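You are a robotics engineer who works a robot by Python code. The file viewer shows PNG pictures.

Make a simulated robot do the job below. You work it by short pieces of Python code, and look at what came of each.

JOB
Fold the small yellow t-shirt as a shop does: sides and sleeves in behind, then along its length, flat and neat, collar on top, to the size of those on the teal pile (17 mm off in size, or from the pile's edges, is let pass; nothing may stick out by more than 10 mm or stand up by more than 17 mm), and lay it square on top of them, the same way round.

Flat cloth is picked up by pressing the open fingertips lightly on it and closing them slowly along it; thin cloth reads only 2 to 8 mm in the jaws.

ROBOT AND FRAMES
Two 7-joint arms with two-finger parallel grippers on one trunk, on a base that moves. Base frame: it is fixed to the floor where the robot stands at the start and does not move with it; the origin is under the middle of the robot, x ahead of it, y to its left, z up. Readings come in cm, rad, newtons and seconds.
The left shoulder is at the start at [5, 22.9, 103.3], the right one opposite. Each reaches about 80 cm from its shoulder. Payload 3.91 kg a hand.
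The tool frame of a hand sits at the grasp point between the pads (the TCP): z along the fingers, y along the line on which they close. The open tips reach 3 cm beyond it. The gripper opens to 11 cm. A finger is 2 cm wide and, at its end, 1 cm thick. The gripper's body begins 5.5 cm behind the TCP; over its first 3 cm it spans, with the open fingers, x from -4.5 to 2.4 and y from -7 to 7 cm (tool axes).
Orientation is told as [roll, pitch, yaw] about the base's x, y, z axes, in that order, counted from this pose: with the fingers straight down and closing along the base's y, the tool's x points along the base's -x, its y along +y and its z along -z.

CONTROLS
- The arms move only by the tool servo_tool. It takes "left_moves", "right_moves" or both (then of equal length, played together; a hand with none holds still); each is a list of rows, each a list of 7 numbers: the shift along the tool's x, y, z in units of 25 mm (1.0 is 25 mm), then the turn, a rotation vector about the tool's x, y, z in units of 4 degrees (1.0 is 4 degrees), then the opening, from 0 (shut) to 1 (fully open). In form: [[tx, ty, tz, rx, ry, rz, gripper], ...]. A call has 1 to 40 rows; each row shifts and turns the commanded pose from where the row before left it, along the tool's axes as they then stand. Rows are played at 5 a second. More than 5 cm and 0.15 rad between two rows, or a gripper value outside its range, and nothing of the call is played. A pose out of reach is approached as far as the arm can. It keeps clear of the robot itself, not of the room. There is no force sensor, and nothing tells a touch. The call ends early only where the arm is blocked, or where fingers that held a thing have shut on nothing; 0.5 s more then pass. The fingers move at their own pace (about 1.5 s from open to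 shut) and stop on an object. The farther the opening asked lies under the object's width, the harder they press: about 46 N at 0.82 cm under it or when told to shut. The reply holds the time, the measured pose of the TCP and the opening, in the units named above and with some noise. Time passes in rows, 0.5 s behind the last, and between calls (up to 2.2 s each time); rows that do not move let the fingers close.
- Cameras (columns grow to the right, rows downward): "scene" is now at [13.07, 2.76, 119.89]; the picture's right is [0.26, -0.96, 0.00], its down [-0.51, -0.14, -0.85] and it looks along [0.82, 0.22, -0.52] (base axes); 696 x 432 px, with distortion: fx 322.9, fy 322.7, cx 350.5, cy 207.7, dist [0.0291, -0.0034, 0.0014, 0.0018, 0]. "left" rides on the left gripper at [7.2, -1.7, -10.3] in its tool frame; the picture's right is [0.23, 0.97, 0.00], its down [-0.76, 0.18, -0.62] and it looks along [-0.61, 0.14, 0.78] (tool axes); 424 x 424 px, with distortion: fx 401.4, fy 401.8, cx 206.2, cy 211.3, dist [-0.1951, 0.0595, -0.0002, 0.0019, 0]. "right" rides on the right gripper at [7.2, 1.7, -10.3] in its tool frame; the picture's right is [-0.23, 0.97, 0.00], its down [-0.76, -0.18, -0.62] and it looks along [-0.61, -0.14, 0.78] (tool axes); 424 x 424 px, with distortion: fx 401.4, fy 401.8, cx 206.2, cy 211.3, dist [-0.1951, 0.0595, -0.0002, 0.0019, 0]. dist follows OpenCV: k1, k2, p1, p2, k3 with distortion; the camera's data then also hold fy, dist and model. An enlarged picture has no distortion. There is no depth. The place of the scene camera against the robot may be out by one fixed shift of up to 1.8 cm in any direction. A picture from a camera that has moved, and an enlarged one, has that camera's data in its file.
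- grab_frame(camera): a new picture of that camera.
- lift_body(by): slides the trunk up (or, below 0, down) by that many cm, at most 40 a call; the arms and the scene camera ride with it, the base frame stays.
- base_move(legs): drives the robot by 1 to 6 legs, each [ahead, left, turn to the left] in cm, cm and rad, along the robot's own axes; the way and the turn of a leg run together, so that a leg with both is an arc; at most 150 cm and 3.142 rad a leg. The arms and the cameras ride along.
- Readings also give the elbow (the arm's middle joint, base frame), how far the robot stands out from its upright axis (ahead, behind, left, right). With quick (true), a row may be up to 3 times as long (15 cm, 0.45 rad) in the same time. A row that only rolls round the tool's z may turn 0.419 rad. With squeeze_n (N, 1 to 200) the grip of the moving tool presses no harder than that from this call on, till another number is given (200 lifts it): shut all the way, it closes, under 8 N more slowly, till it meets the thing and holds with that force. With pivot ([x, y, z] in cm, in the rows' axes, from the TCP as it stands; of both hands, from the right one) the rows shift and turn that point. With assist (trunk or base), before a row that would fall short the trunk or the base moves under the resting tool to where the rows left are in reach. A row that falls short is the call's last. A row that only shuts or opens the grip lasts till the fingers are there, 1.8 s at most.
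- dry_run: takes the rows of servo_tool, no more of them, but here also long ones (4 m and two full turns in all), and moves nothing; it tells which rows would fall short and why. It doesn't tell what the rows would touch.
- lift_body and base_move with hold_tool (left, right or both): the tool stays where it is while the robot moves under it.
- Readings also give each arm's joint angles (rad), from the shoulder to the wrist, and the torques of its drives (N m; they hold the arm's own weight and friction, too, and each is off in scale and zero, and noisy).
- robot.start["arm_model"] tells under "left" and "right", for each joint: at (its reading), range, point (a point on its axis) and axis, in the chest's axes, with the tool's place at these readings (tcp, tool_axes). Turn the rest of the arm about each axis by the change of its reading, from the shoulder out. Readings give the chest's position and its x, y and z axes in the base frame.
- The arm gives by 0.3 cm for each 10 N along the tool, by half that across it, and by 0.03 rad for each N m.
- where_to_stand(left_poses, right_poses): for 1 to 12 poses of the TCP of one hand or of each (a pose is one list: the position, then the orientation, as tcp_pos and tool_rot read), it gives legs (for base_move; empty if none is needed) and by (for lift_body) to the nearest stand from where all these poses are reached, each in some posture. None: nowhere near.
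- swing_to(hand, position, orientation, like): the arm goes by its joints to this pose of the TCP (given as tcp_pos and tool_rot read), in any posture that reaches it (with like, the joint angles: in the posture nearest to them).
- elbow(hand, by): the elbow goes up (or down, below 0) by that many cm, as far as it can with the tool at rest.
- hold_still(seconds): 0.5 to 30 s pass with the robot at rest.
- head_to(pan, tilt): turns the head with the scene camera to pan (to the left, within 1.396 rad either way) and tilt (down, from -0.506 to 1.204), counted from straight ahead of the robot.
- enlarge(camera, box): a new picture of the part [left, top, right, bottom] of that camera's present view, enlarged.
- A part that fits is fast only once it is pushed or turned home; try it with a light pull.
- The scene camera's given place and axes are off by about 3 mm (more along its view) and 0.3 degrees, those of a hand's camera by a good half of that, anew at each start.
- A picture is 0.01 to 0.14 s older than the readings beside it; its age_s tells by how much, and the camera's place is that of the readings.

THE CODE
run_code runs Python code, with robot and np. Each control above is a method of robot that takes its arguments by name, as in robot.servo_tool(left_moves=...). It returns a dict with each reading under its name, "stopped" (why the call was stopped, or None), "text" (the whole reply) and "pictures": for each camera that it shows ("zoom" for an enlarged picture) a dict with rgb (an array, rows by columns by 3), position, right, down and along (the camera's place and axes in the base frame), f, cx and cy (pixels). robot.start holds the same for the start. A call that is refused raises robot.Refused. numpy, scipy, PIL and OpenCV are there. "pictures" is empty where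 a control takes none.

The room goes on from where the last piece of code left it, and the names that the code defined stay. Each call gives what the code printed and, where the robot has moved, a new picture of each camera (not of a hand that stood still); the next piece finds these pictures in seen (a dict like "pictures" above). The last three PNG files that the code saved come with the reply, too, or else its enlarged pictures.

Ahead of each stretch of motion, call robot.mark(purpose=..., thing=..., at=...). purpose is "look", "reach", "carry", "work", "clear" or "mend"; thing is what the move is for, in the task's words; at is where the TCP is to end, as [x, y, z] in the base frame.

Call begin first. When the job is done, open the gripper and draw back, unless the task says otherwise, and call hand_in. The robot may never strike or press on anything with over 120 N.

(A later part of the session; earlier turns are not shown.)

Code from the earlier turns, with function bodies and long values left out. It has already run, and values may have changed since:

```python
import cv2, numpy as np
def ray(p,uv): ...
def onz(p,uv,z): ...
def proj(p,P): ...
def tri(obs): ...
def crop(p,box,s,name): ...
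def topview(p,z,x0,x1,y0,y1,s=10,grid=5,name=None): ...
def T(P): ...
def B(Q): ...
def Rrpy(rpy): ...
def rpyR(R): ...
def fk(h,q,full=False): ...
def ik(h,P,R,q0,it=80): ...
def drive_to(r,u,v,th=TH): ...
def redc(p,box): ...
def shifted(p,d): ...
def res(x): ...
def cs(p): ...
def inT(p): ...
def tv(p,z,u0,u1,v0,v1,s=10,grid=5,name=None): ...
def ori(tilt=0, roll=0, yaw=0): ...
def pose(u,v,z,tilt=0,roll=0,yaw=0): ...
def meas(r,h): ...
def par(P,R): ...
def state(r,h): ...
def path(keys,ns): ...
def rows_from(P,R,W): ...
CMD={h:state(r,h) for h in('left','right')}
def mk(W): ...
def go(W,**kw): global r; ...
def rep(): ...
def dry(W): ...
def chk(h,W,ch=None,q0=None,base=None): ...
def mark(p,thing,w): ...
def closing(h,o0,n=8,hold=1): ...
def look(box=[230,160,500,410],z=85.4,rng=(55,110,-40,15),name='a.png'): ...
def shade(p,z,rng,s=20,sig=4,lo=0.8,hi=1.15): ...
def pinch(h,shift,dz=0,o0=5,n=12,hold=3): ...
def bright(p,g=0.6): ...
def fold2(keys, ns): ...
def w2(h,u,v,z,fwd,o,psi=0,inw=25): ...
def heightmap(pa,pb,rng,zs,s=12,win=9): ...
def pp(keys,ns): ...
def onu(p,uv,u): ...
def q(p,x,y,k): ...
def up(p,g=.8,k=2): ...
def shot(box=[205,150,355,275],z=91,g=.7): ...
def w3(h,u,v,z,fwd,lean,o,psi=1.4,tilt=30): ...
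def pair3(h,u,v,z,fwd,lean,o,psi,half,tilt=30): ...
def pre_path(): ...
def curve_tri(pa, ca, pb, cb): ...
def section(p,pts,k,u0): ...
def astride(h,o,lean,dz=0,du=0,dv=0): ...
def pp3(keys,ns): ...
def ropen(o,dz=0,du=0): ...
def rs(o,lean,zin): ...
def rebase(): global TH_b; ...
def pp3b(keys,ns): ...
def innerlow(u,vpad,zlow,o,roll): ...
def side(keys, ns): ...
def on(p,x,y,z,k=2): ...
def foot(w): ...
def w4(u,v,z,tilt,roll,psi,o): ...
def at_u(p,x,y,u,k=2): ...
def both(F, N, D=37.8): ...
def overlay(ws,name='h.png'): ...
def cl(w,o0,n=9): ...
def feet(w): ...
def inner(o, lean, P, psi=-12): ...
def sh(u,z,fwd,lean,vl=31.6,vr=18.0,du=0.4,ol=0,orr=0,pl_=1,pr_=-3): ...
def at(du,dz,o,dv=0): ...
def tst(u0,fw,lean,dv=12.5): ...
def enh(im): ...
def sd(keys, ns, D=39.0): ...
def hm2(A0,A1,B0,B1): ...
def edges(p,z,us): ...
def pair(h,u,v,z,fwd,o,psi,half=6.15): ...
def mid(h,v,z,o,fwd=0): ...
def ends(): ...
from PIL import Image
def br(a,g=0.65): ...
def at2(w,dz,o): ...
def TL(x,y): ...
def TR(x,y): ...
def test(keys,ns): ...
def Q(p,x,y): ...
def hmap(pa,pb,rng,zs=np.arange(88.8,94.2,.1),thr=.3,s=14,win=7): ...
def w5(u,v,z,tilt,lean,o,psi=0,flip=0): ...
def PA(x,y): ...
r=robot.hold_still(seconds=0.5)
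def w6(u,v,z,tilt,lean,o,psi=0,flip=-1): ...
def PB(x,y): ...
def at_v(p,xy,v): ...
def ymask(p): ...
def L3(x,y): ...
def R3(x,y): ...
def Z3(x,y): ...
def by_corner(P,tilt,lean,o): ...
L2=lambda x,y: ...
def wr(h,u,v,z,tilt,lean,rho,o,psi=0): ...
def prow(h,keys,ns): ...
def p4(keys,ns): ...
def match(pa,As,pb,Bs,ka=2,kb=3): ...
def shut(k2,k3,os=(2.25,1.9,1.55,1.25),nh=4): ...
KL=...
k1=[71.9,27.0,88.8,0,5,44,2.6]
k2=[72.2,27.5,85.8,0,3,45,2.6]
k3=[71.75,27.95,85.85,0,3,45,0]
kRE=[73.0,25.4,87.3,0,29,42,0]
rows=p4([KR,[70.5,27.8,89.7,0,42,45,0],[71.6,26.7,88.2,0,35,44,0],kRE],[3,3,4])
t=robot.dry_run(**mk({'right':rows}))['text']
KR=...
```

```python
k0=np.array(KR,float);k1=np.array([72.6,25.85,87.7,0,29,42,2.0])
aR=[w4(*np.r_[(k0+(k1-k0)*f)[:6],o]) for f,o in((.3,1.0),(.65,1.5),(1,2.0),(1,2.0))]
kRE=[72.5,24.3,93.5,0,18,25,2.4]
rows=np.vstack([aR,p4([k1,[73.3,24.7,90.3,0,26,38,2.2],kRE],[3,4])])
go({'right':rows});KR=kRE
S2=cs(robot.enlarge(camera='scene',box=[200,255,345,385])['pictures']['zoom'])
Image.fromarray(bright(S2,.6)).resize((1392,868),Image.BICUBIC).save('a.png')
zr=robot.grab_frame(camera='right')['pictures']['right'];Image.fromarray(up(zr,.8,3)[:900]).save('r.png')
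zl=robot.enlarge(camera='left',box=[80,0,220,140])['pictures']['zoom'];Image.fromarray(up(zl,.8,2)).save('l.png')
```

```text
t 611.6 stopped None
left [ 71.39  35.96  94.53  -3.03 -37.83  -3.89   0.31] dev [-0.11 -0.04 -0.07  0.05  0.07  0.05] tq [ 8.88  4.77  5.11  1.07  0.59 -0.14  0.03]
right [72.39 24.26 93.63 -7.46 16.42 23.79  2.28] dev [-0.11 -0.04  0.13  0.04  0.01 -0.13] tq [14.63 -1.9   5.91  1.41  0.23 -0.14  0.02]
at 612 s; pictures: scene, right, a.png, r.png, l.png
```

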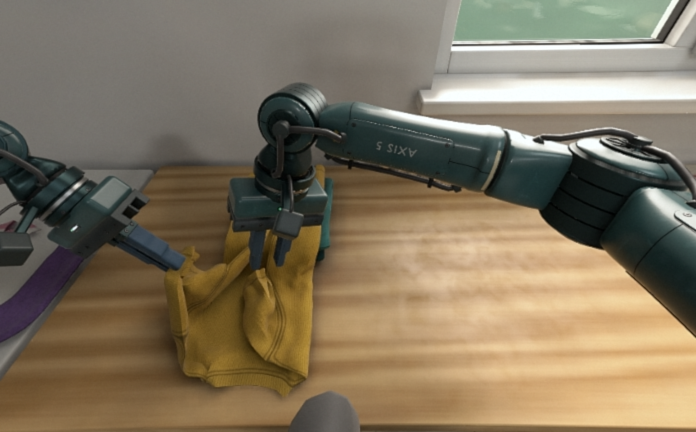

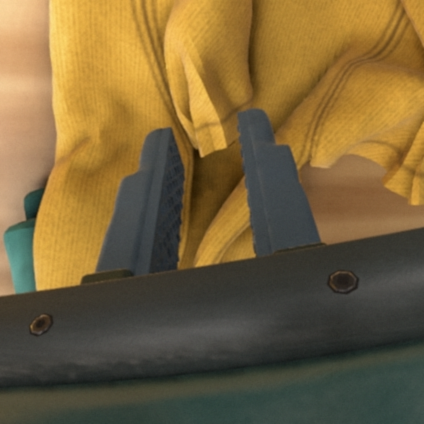

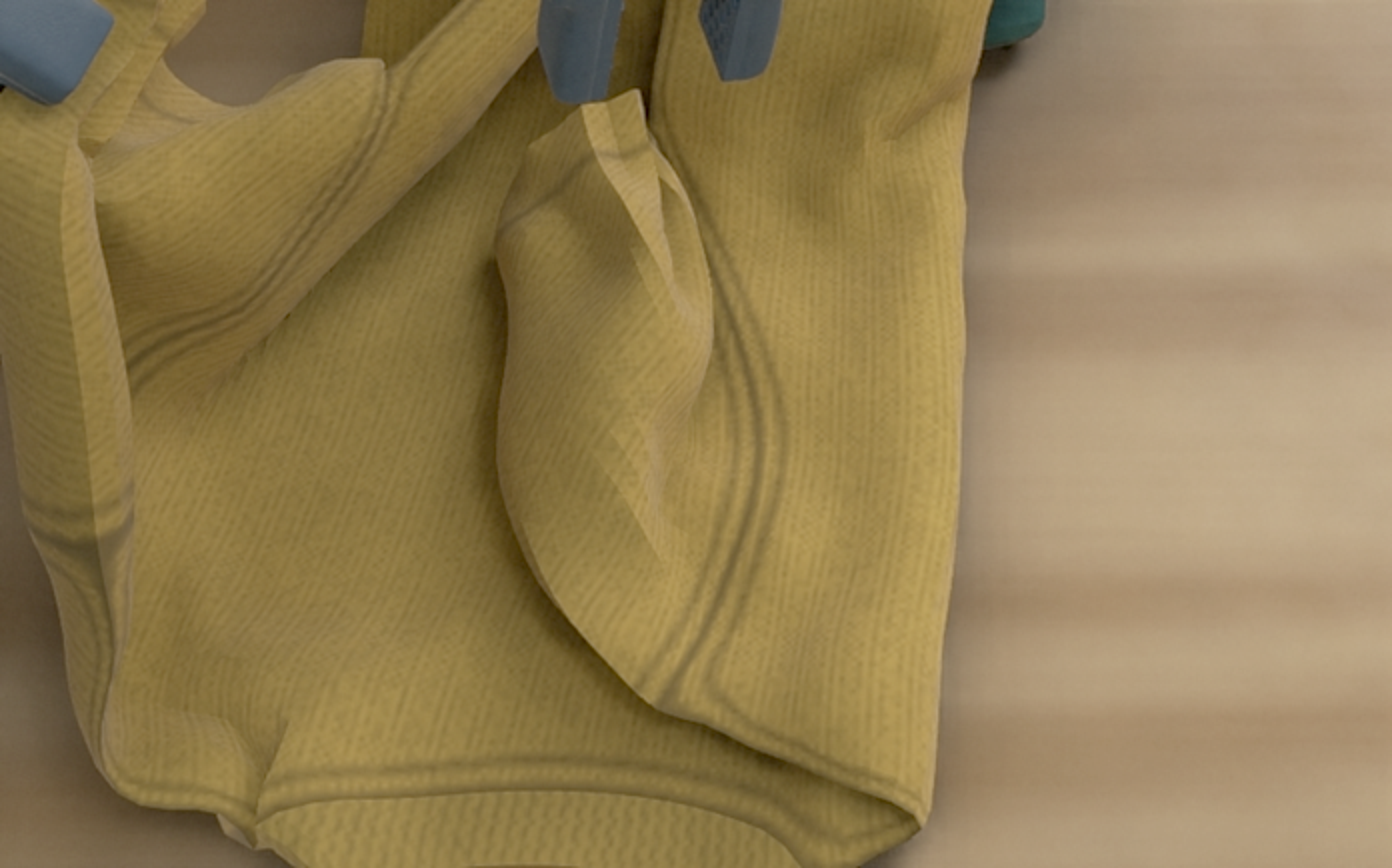

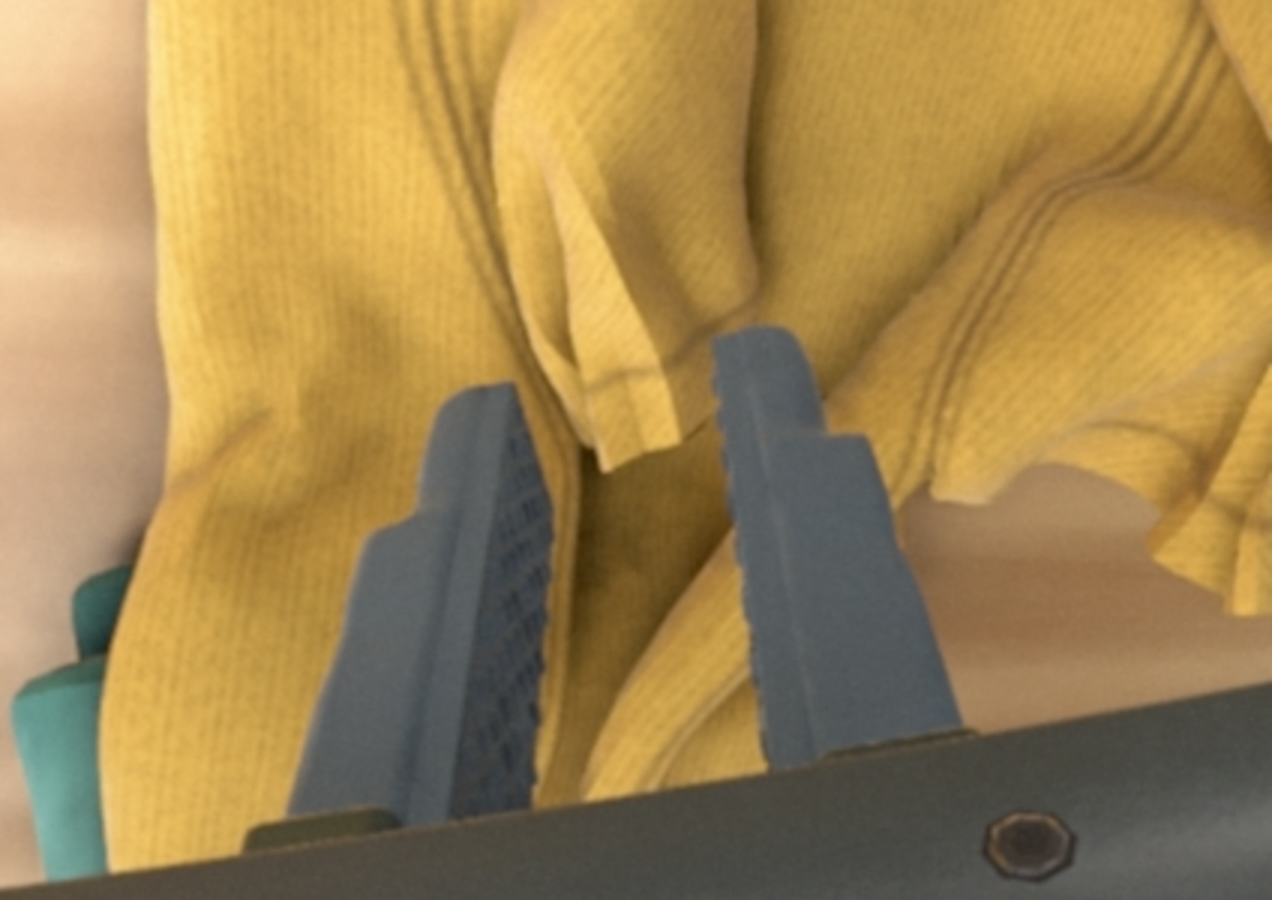

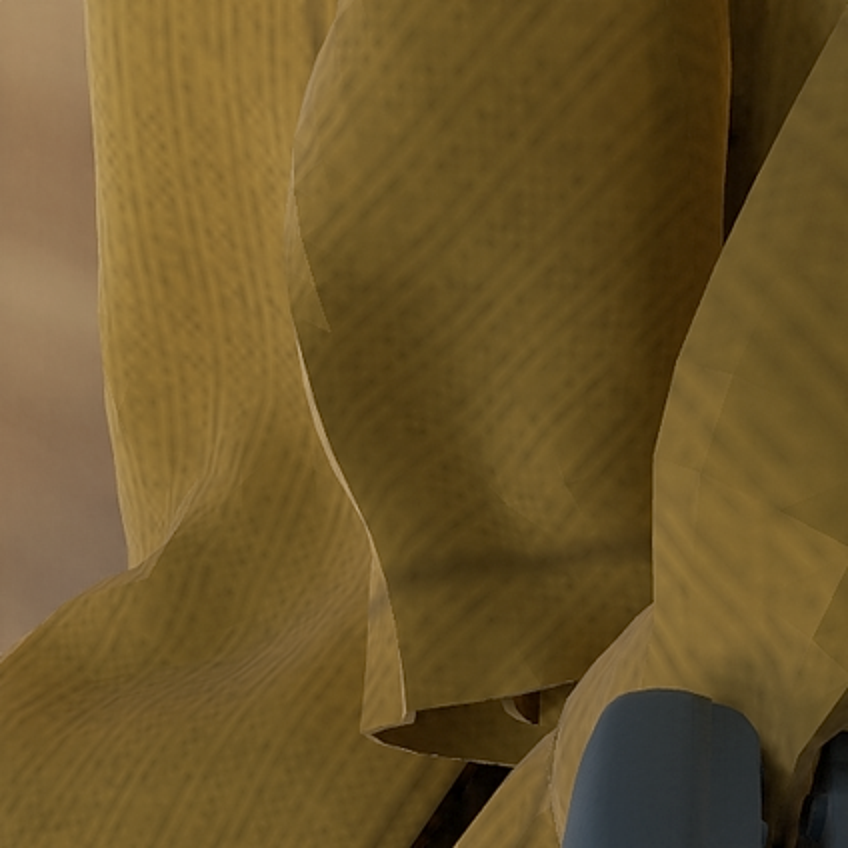

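```python
F=[('cuff ridge',[Q(S2,639,90),R3(605,471)]),('cuff ridge2',[Q(S2,583,107),R3(679,441)]),('stitch edge',[Q(S2,500,228),R3(755,298)])]
for n,obs in F:
    X,e=tri(obs);print(n,np.round(T(X),1),np.round(e,1))
Image.fromarray(np.hstack([tv(S2,86.5,62,80,19,35,40,1),tv(zr,86.5,62,80,19,35,40,1)])).save('b.png')
zc=cs(robot.enlarge(camera='scene',box=[228,262,288,310])['pictures']['zoom']);Image.fromarray(bright(zc,.7)).resize((1044,651),Image.BICUBIC).save('a.png')
```

```text
cuff ridge [75.3 26.3 88.6] [2.3 2.1]
cuff ridge2 [74.5 27.4 89. ] [2.3 2.1]
stitch edge [72.3 29.1 87.3] [3.6 3.1]
at 612 s; pictures: b.png, a.png
```

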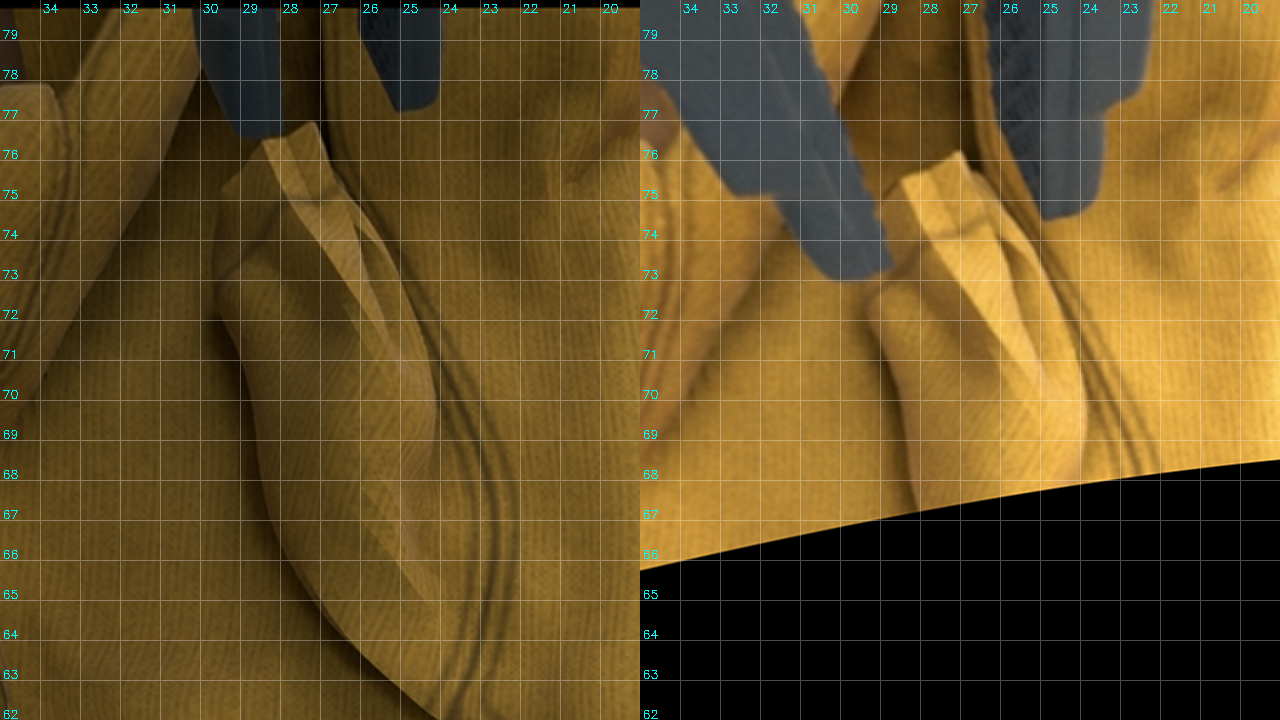

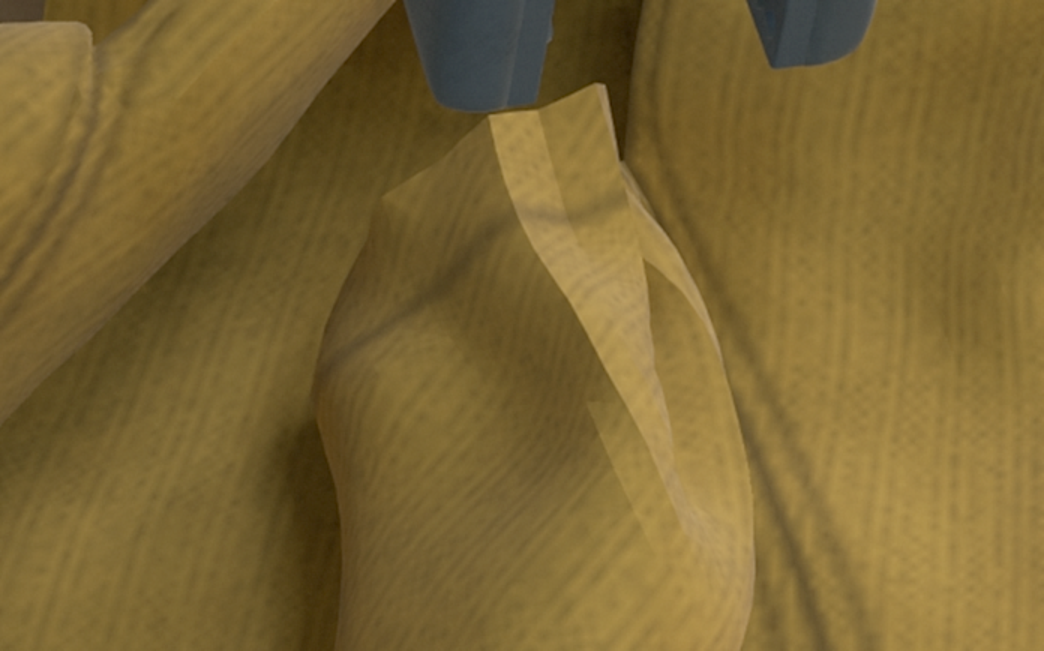

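```python
kLE=[70.5,40.3,92.6,0,-45,-5,0]
k1=[71.5,29.3,90.0,0,0,22,4.2];k2=[71.3,29.65,85.6,0,-5,22,4.2];k3=[72.0,27.9,85.65,0,-3,22,0]
WR=np.vstack([np.tile(CMD['right'],(2,1)),p4([KR,k1,k2],[6,5]),w4(*k2),shut(k2,k3,(3.6,3.0,2.4,1.8,1.3))])
WL=p4([KL,kLE],[6]);WL=np.vstack([WL,np.tile(WL[-1],(len(WR)-6,1))])
W={'left':WL,'right':WR}
t=robot.dry_run(**mk(W))['text'];print(t)
if 'every row' in t:
    mark('mend','yellow t-shirt: pinch the edge of the right sleeve',WR[-1])
    go(W);KR=k3;KL=kLE
    S2=cs(robot.enlarge(camera='scene',box=[160,245,345,385])['pictures']['zoom'])
    Image.fromarray(bright(S2,.6)).resize((1044,651),Image.BICUBIC).save('a.png')
    zr=robot.enlarge(camera='right',box=[80,0,340,260])['pictures']['zoom'];Image.fromarray(up(zr,.8,2)).save('r.png')
    zl=robot.enlarge(camera='left',box=[0,0,280,280])['pictures']['zoom'];Image.fromarray(up(zl,.8,2)).save('l.png')
```

```text
every row is in reach
t 616.5 stopped None
left [ 70.41  40.28  92.56  -3.39 -44.7   -3.58   0.31] dev [-0.09 -0.02 -0.04  0.14  0.19 -0.04] tq [ 8.14  6.71  5.04  1.11  0.7  -0.01  0.04]
right [71.92 27.8  85.83  1.36 -2.6  22.02  0.34] dev [-0.08 -0.1   0.18  0.24  0.18  0.05] tq [13.75 -1.95  5.1   1.28  0.1   0.05  0.09]
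at 617 s; pictures: scene, right, left, a.png, r.png, l.png
```

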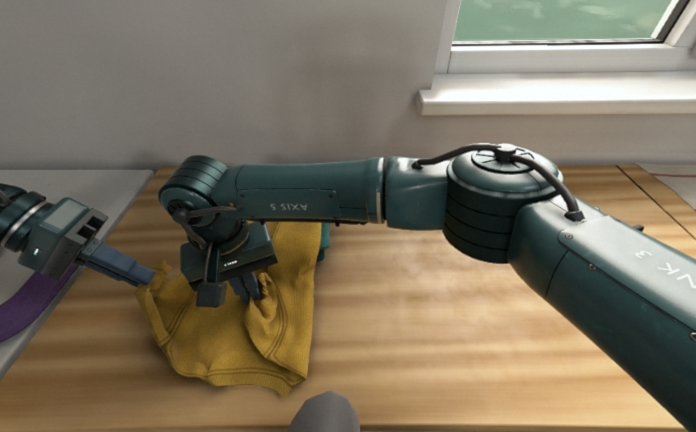

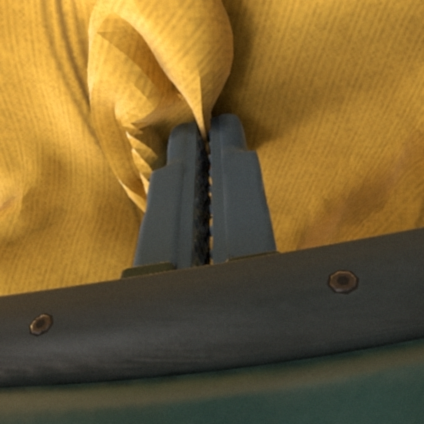

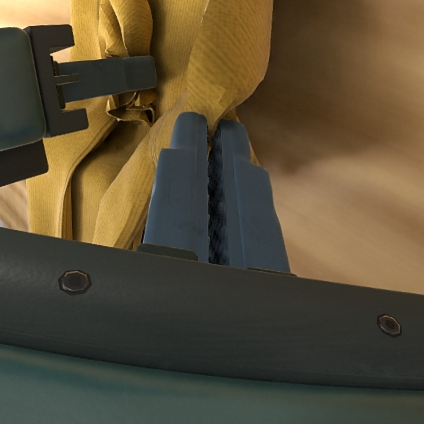

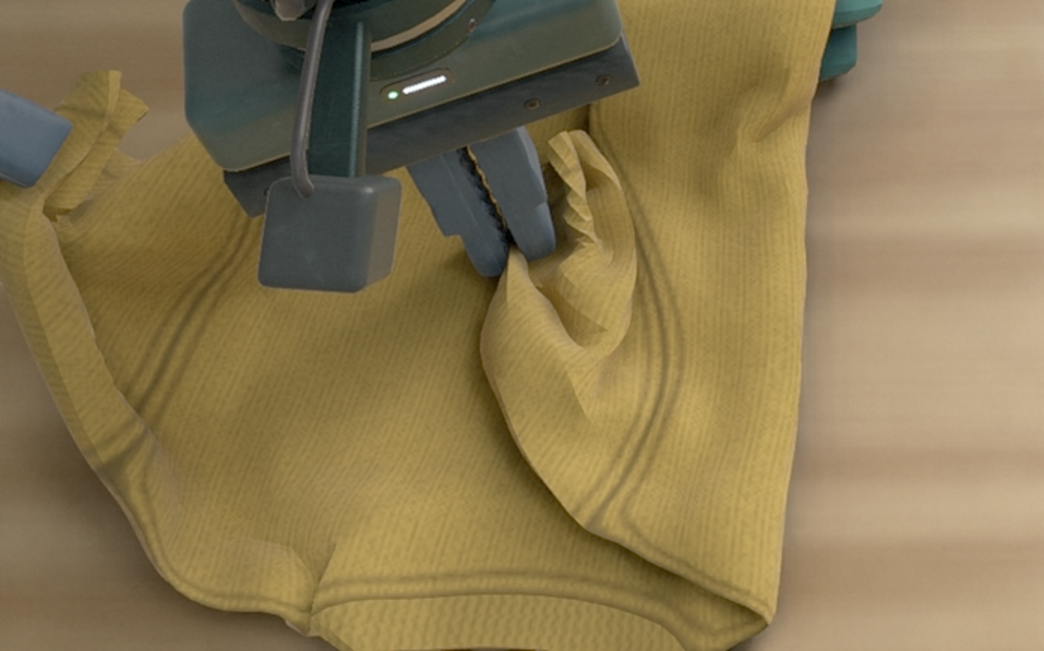

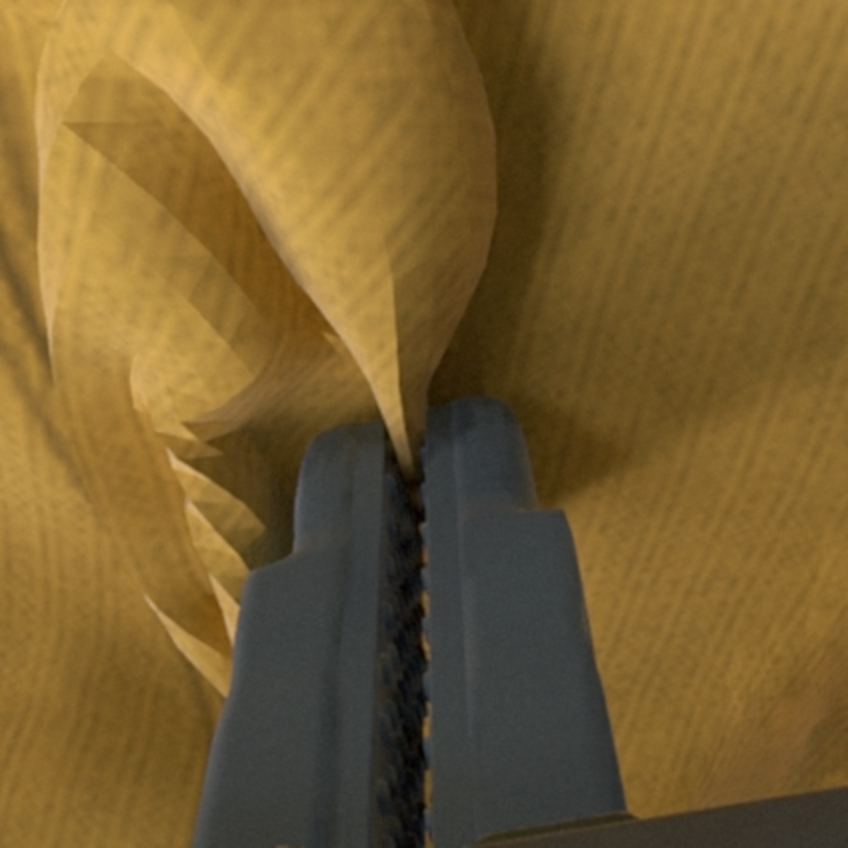

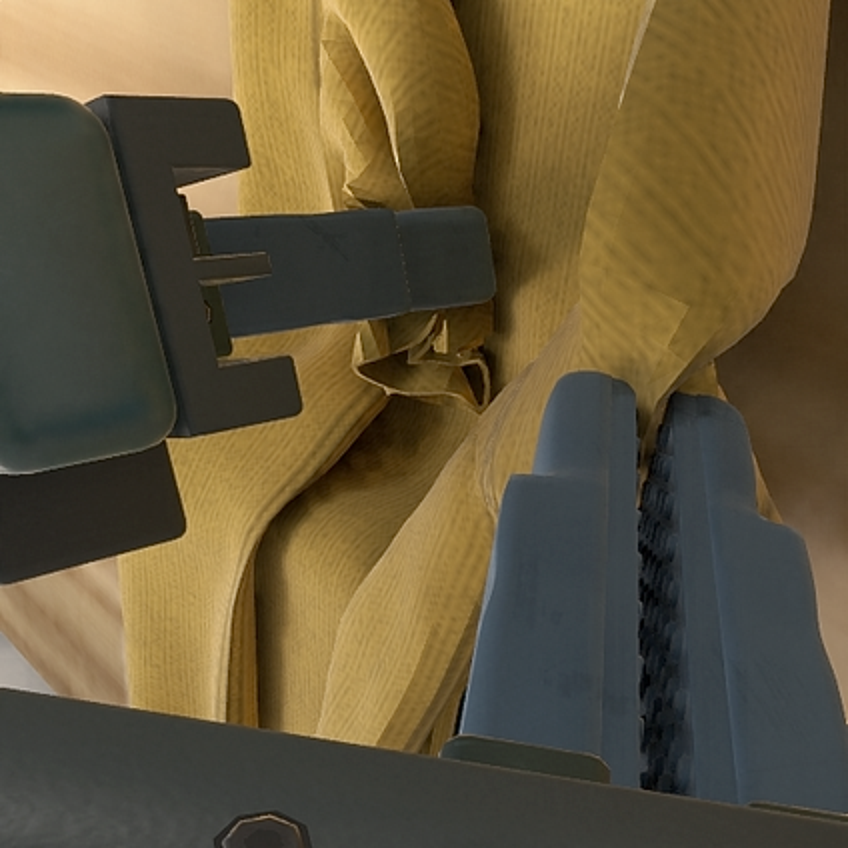

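```python
kRE=[69.7,31.4,86.9,0,14,62,0]
rows=p4([KR,[71.7,28.1,88.3,0,3,28,0],[70.3,30.2,88.8,0,10,48,0],kRE],[4,4,4])
t=robot.dry_run(**mk({'right':rows}))['text'];print(t)
if 'every row' in t:
    mark('work','yellow t-shirt: fold the right sleeve in behind',rows[-1])
    go({'right':rows});KR=kRE
    S2=cs(robot.enlarge(camera='scene',box=[160,245,345,385])['pictures']['zoom'])
    Image.fromarray(bright(S2,.6)).resize((1392,868),Image.BICUBIC).save('a.png')
    zr=robot.grab_frame(camera='right')['pictures']['right'];Image.fromarray(up(zr,.8,3)[:900]).save('r.png')
    zl=robot.enlarge(camera='left',box=[0,0,280,280])['pictures']['zoom'];Image.fromarray(up(zl,.8,2)).save('l.png')
```

```text
every row is in reach
t 619.4 stopped None
left [ 70.41  40.28  92.56  -3.39 -44.7   -3.58   0.31] dev [-0.09 -0.02 -0.04  0.14  0.19 -0.04] tq [7.94 6.83 5.32 1.1  0.74 0.01 0.02]
right [ 69.63  31.29  87.06 -12.2    6.52  61.11   0.34] dev [-0.07 -0.11  0.16  0.13 -0.16 -0.17] tq [13.36 -3.42  4.58  1.73  0.14 -0.12  0.08]
at 620 s; pictures: scene, right, a.png, r.png, l.png
```

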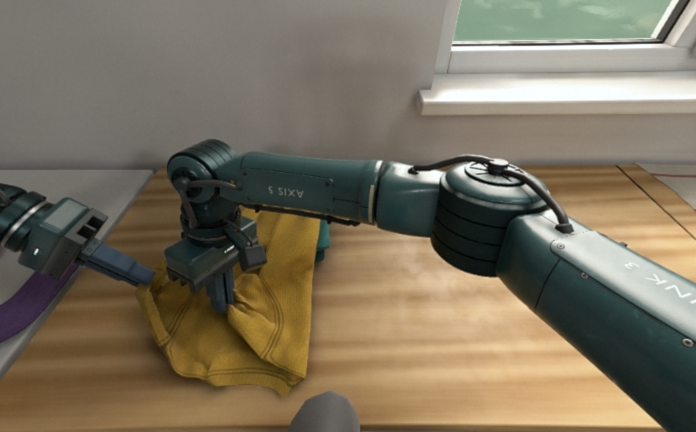

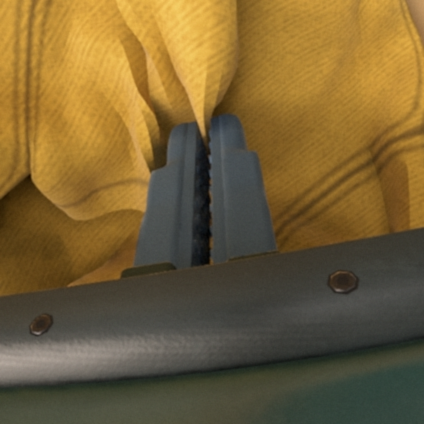

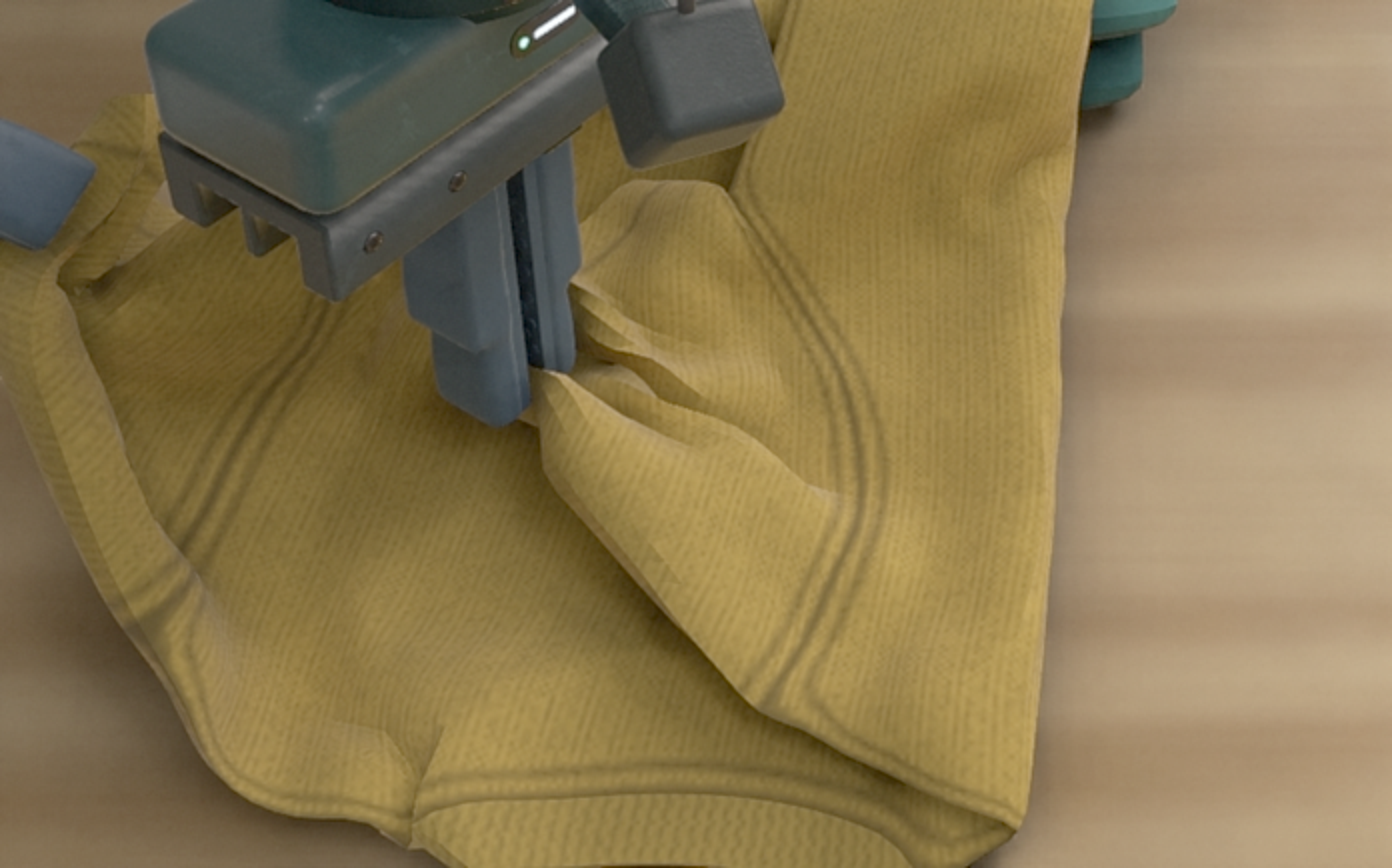

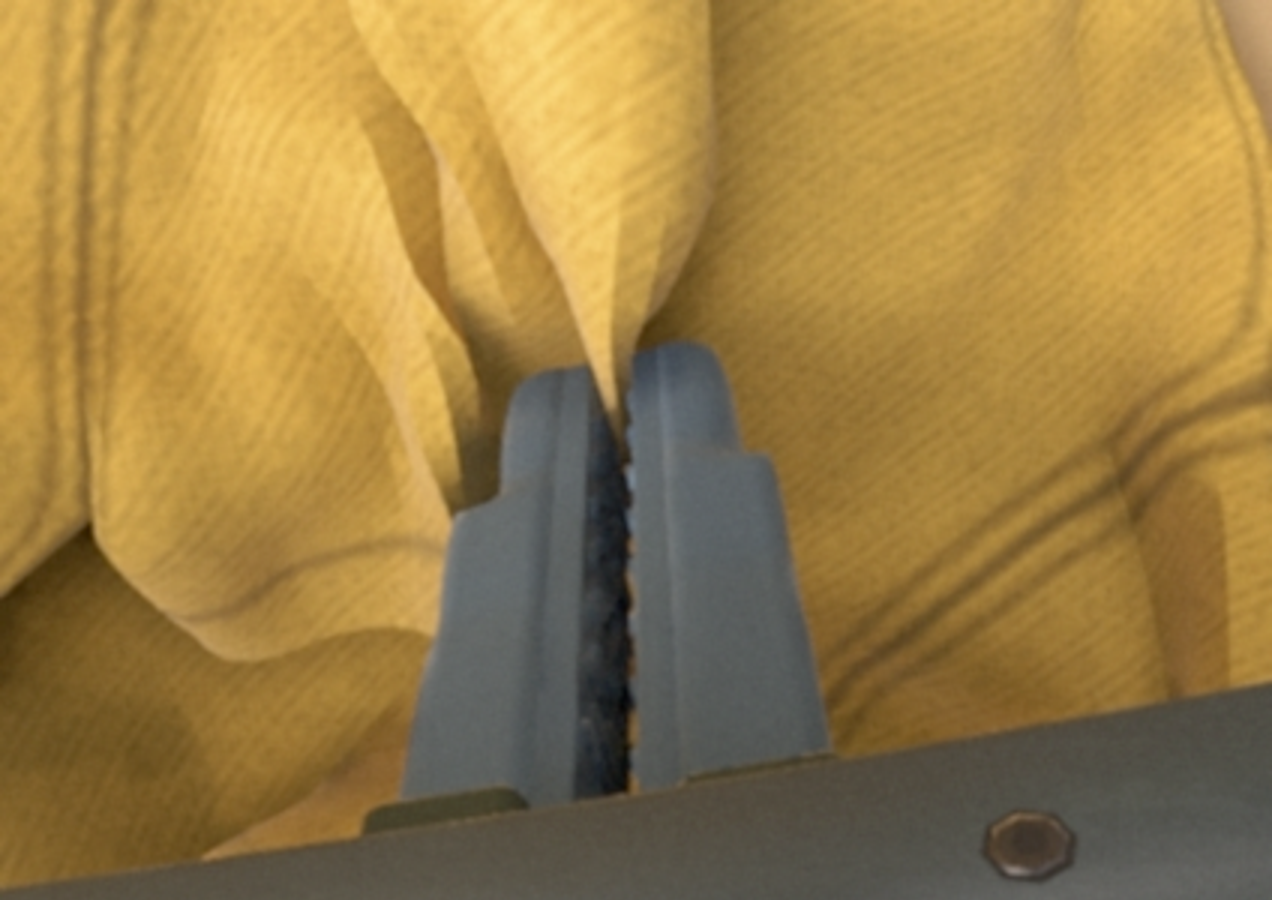

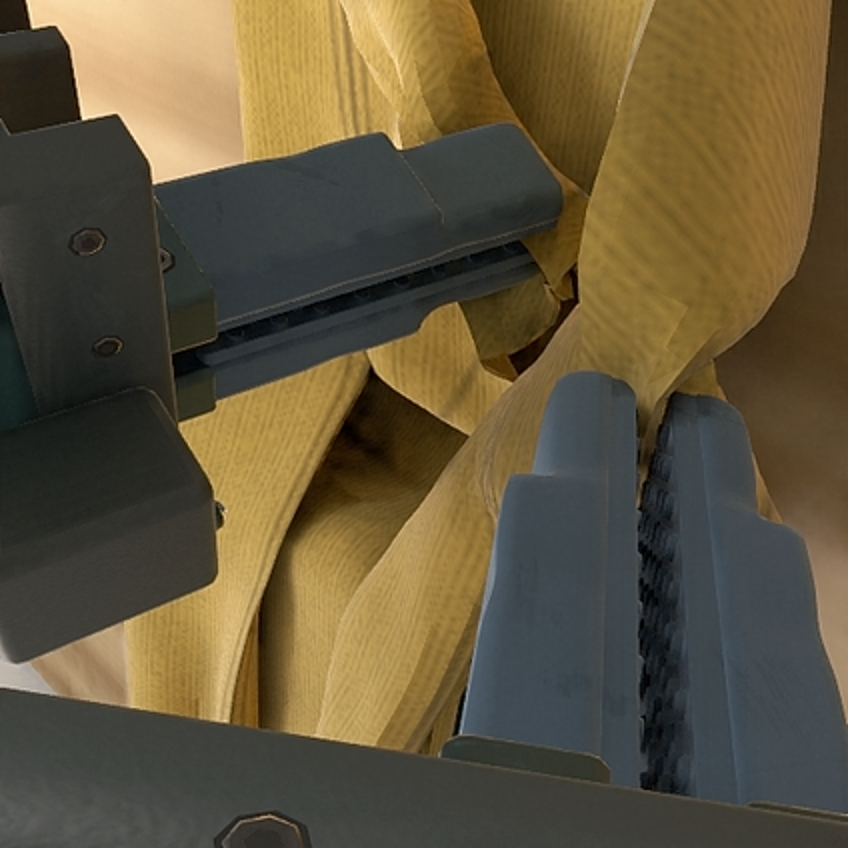

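```python
F=[('armpit',[Q(S2,730,190),R3(90,525)]),('low corner',[Q(S2,628,182),R3(235,660)]),('pleat1',[Q(S2,575,283),R3(450,535)]),('pleat1 mid',[Q(S2,650,352),R3(420,290)]),('pleat2',[Q(S2,655,393),R3(440,150)])]
for n,obs in F:
    X,e=tri(obs);print(n,np.round(T(X),1),np.round(e,1))
Image.fromarray(tv(S2,86.3,57,81,15,41,36,1)).save('b.png')
zb=robot.enlarge(camera='left',box=[140,50,210,150])['pictures']['zoom'];Image.fromarray(up(zb,.7,2)).save('l.png')
```

```text
armpit [73.6 26.8 89.2] [1.8 2.8]
low corner [75.9 30.4 86.3] [4.2 5.1]
pleat1 [72.  30.6 87.5] [1.9 2.4]
pleat1 mid [69.8 28.1 88. ] [3.  4.2]
pleat2 [68.5 27.3 88.4] [ 8.3 12.4]
at 620 s; pictures: b.png, l.png
```

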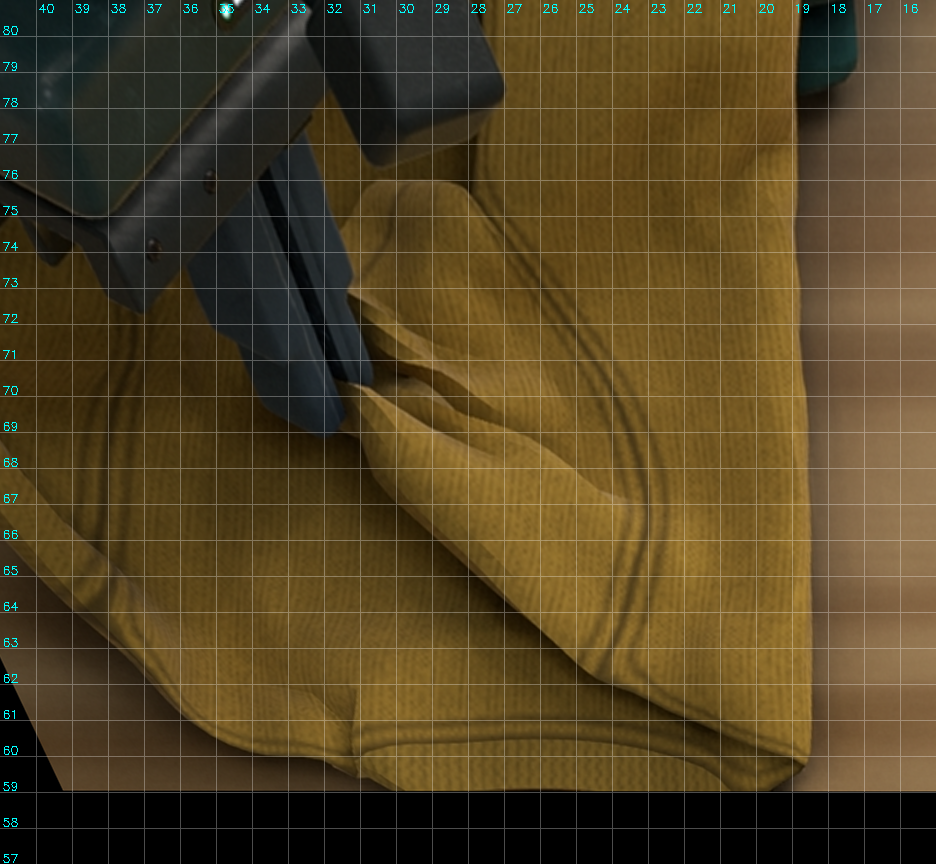

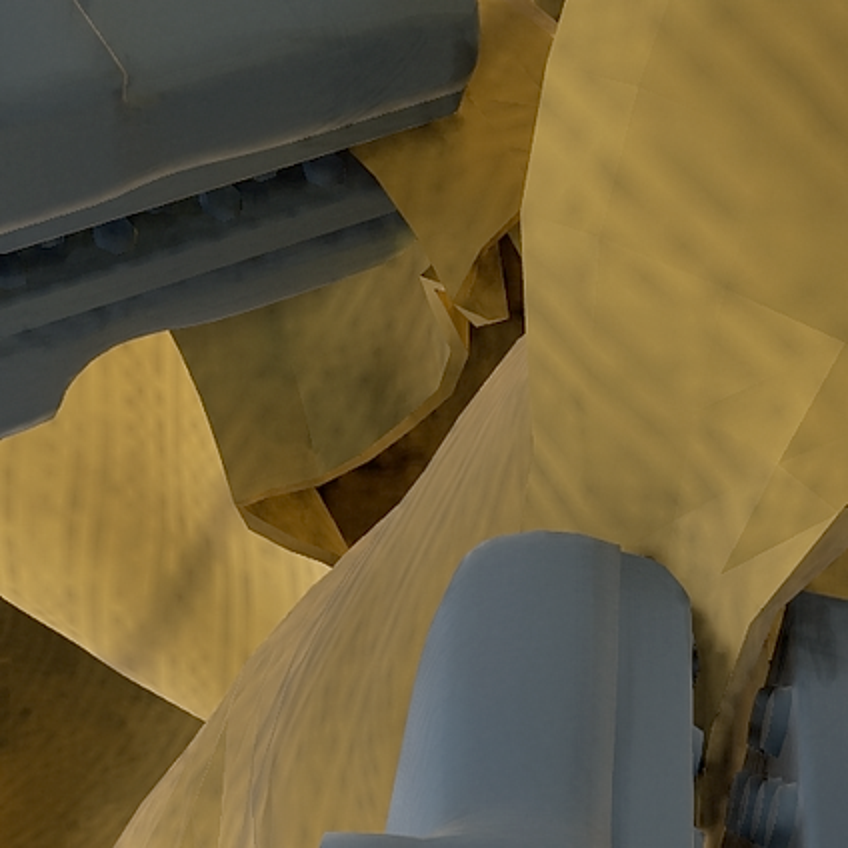

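```python
kRE=[70.0,29.0,86.6,0,22,60,0]
rows=p4([KR,[69.9,30.0,90.0,0,16,60,0],[70.1,28.3,90.0,0,18,58,0],kRE],[4,3,5])
go({'right':rows});KR=kRE
S2=cs(robot.enlarge(camera='scene',box=[160,225,345,385])['pictures']['zoom'])
Image.fromarray(bright(S2,.6)).resize((1392,868),Image.BICUBIC).save('a.png')
Image.fromarray(tv(S2,86.3,57,81,15,41,36,1)).save('b.png')
```

```text
t 622.4 stopped None
left [ 70.41  40.28  92.56  -3.39 -44.7   -3.58   0.31] dev [-0.09 -0.02 -0.04  0.14  0.19 -0.04] tq [7.77 6.53 5.21 1.28 0.72 0.03 0.05]
right [ 69.9   28.93  86.76 -18.61  11.52  58.21   0.34] dev [-0.1  -0.07  0.16  0.32  0.1   0.12] tq [13.91 -3.63  4.74  1.79  0.28 -0.07  0.  ]
at 622 s; pictures: scene, right, a.png, b.png
```

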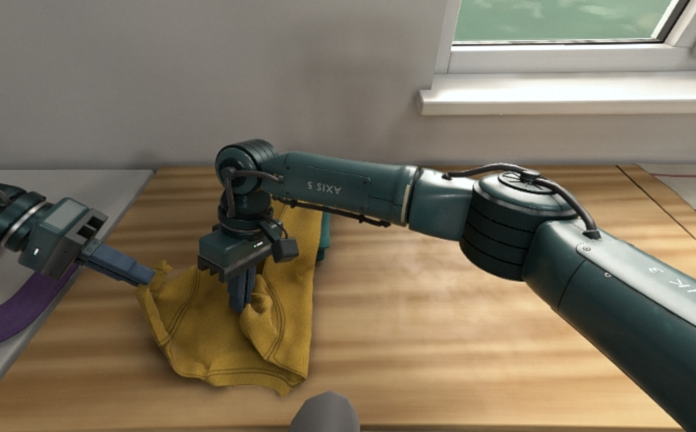

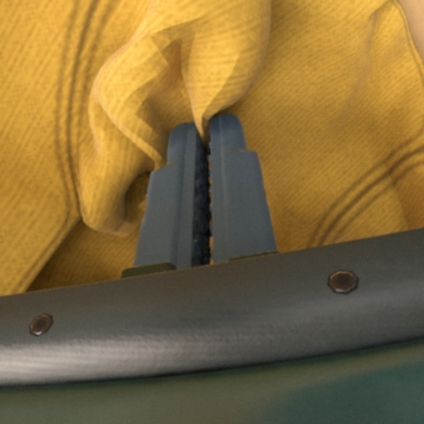

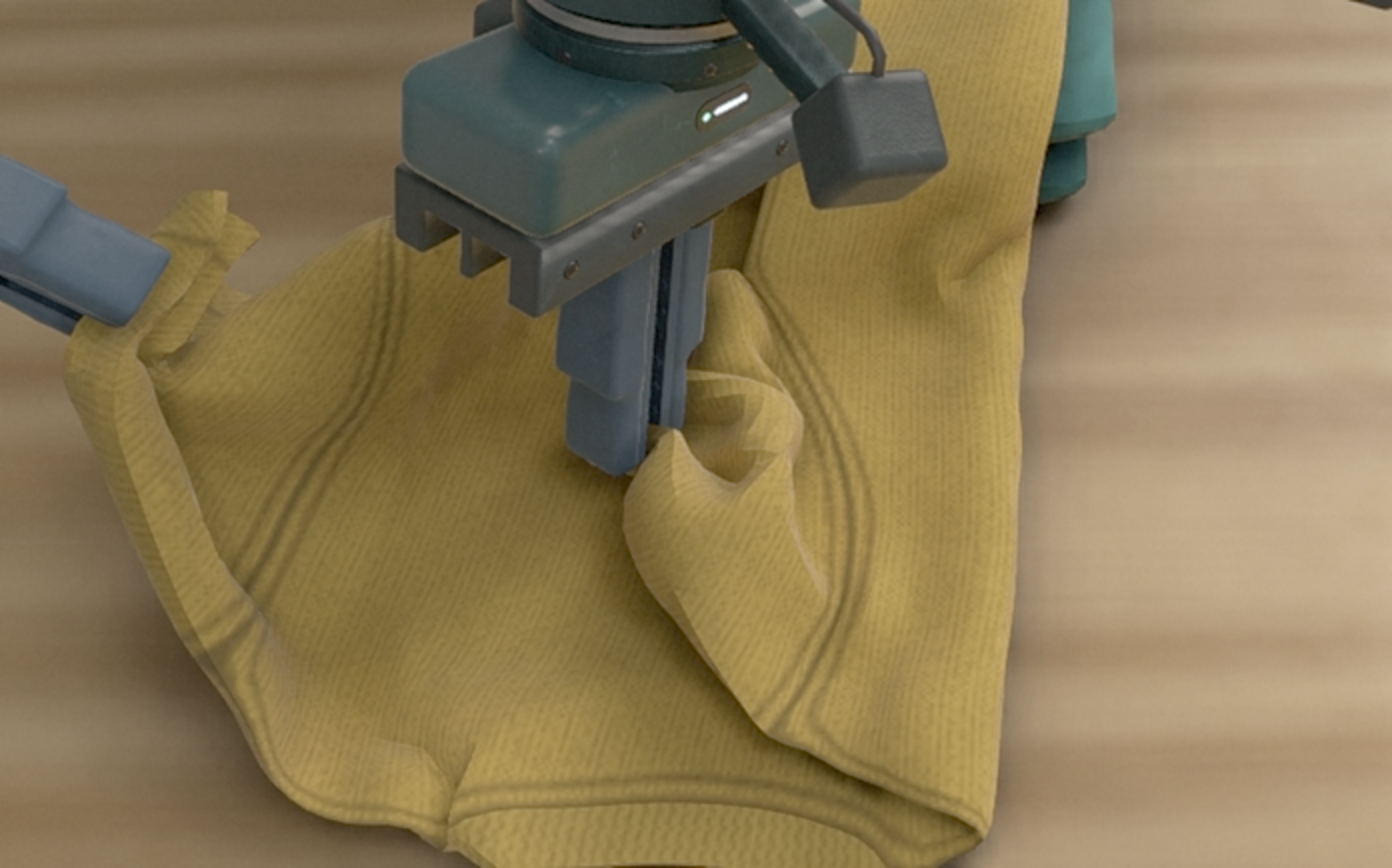

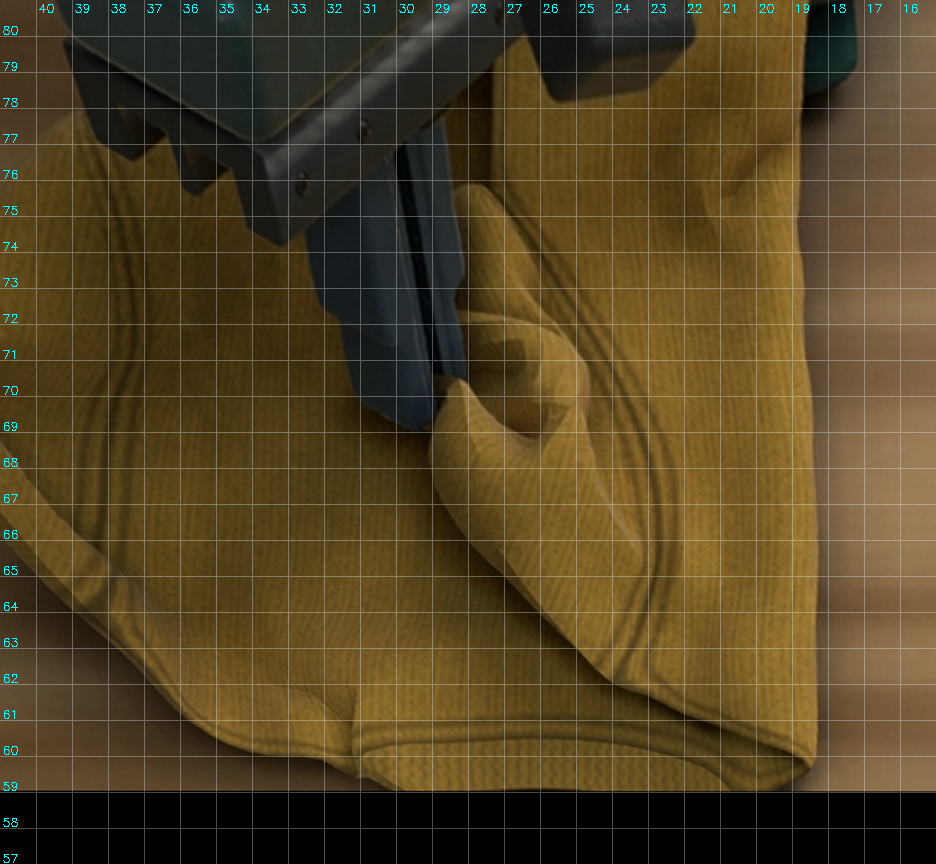

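```python
kRE=[69.7,29.3,87.2,0,14,60,0]
rows=p4([KR,[70.2,28,91.5,0,18,56,0],[70.8,24.5,95.3,0,14,45,0],[71,21.3,97.0,0,10,40,0],[70.6,25,95.3,0,10,48,0],[70,28.2,91.3,0,12,56,0],kRE],[3,3,3,4,3,4])
t=robot.dry_run(**mk({'right':rows}))['text'];print(t)
if 'every row' in t:
    mark('work','yellow t-shirt: fold the right sleeve in behind',rows[-1])
    go({'right':rows});KR=kRE
    S2=cs(robot.enlarge(camera='scene',box=[160,225,345,385])['pictures']['zoom'])
    Image.fromarray(bright(S2,.6)).resize((1392,868),Image.BICUBIC).save('a.png')
    Image.fromarray(tv(S2,86.3,57,81,15,41,36,1)).save('b.png')
```

```text
every row is in reach
t 626.6 stopped None
left [ 70.42  40.28  92.55  -3.47 -44.7   -3.5    0.31] dev [-0.08 -0.02 -0.05  0.06  0.19  0.04] tq [7.89 6.75 5.13 1.15 0.72 0.01 0.08]
right [ 69.63  29.18  87.33 -12.17   7.16  59.22   0.34] dev [-0.07 -0.12  0.13 -0.08  0.05 -0.02] tq [14.33 -3.17  5.22  2.17  0.22  0.02  0.02]
at 627 s; pictures: scene, right, a.png, b.png
```

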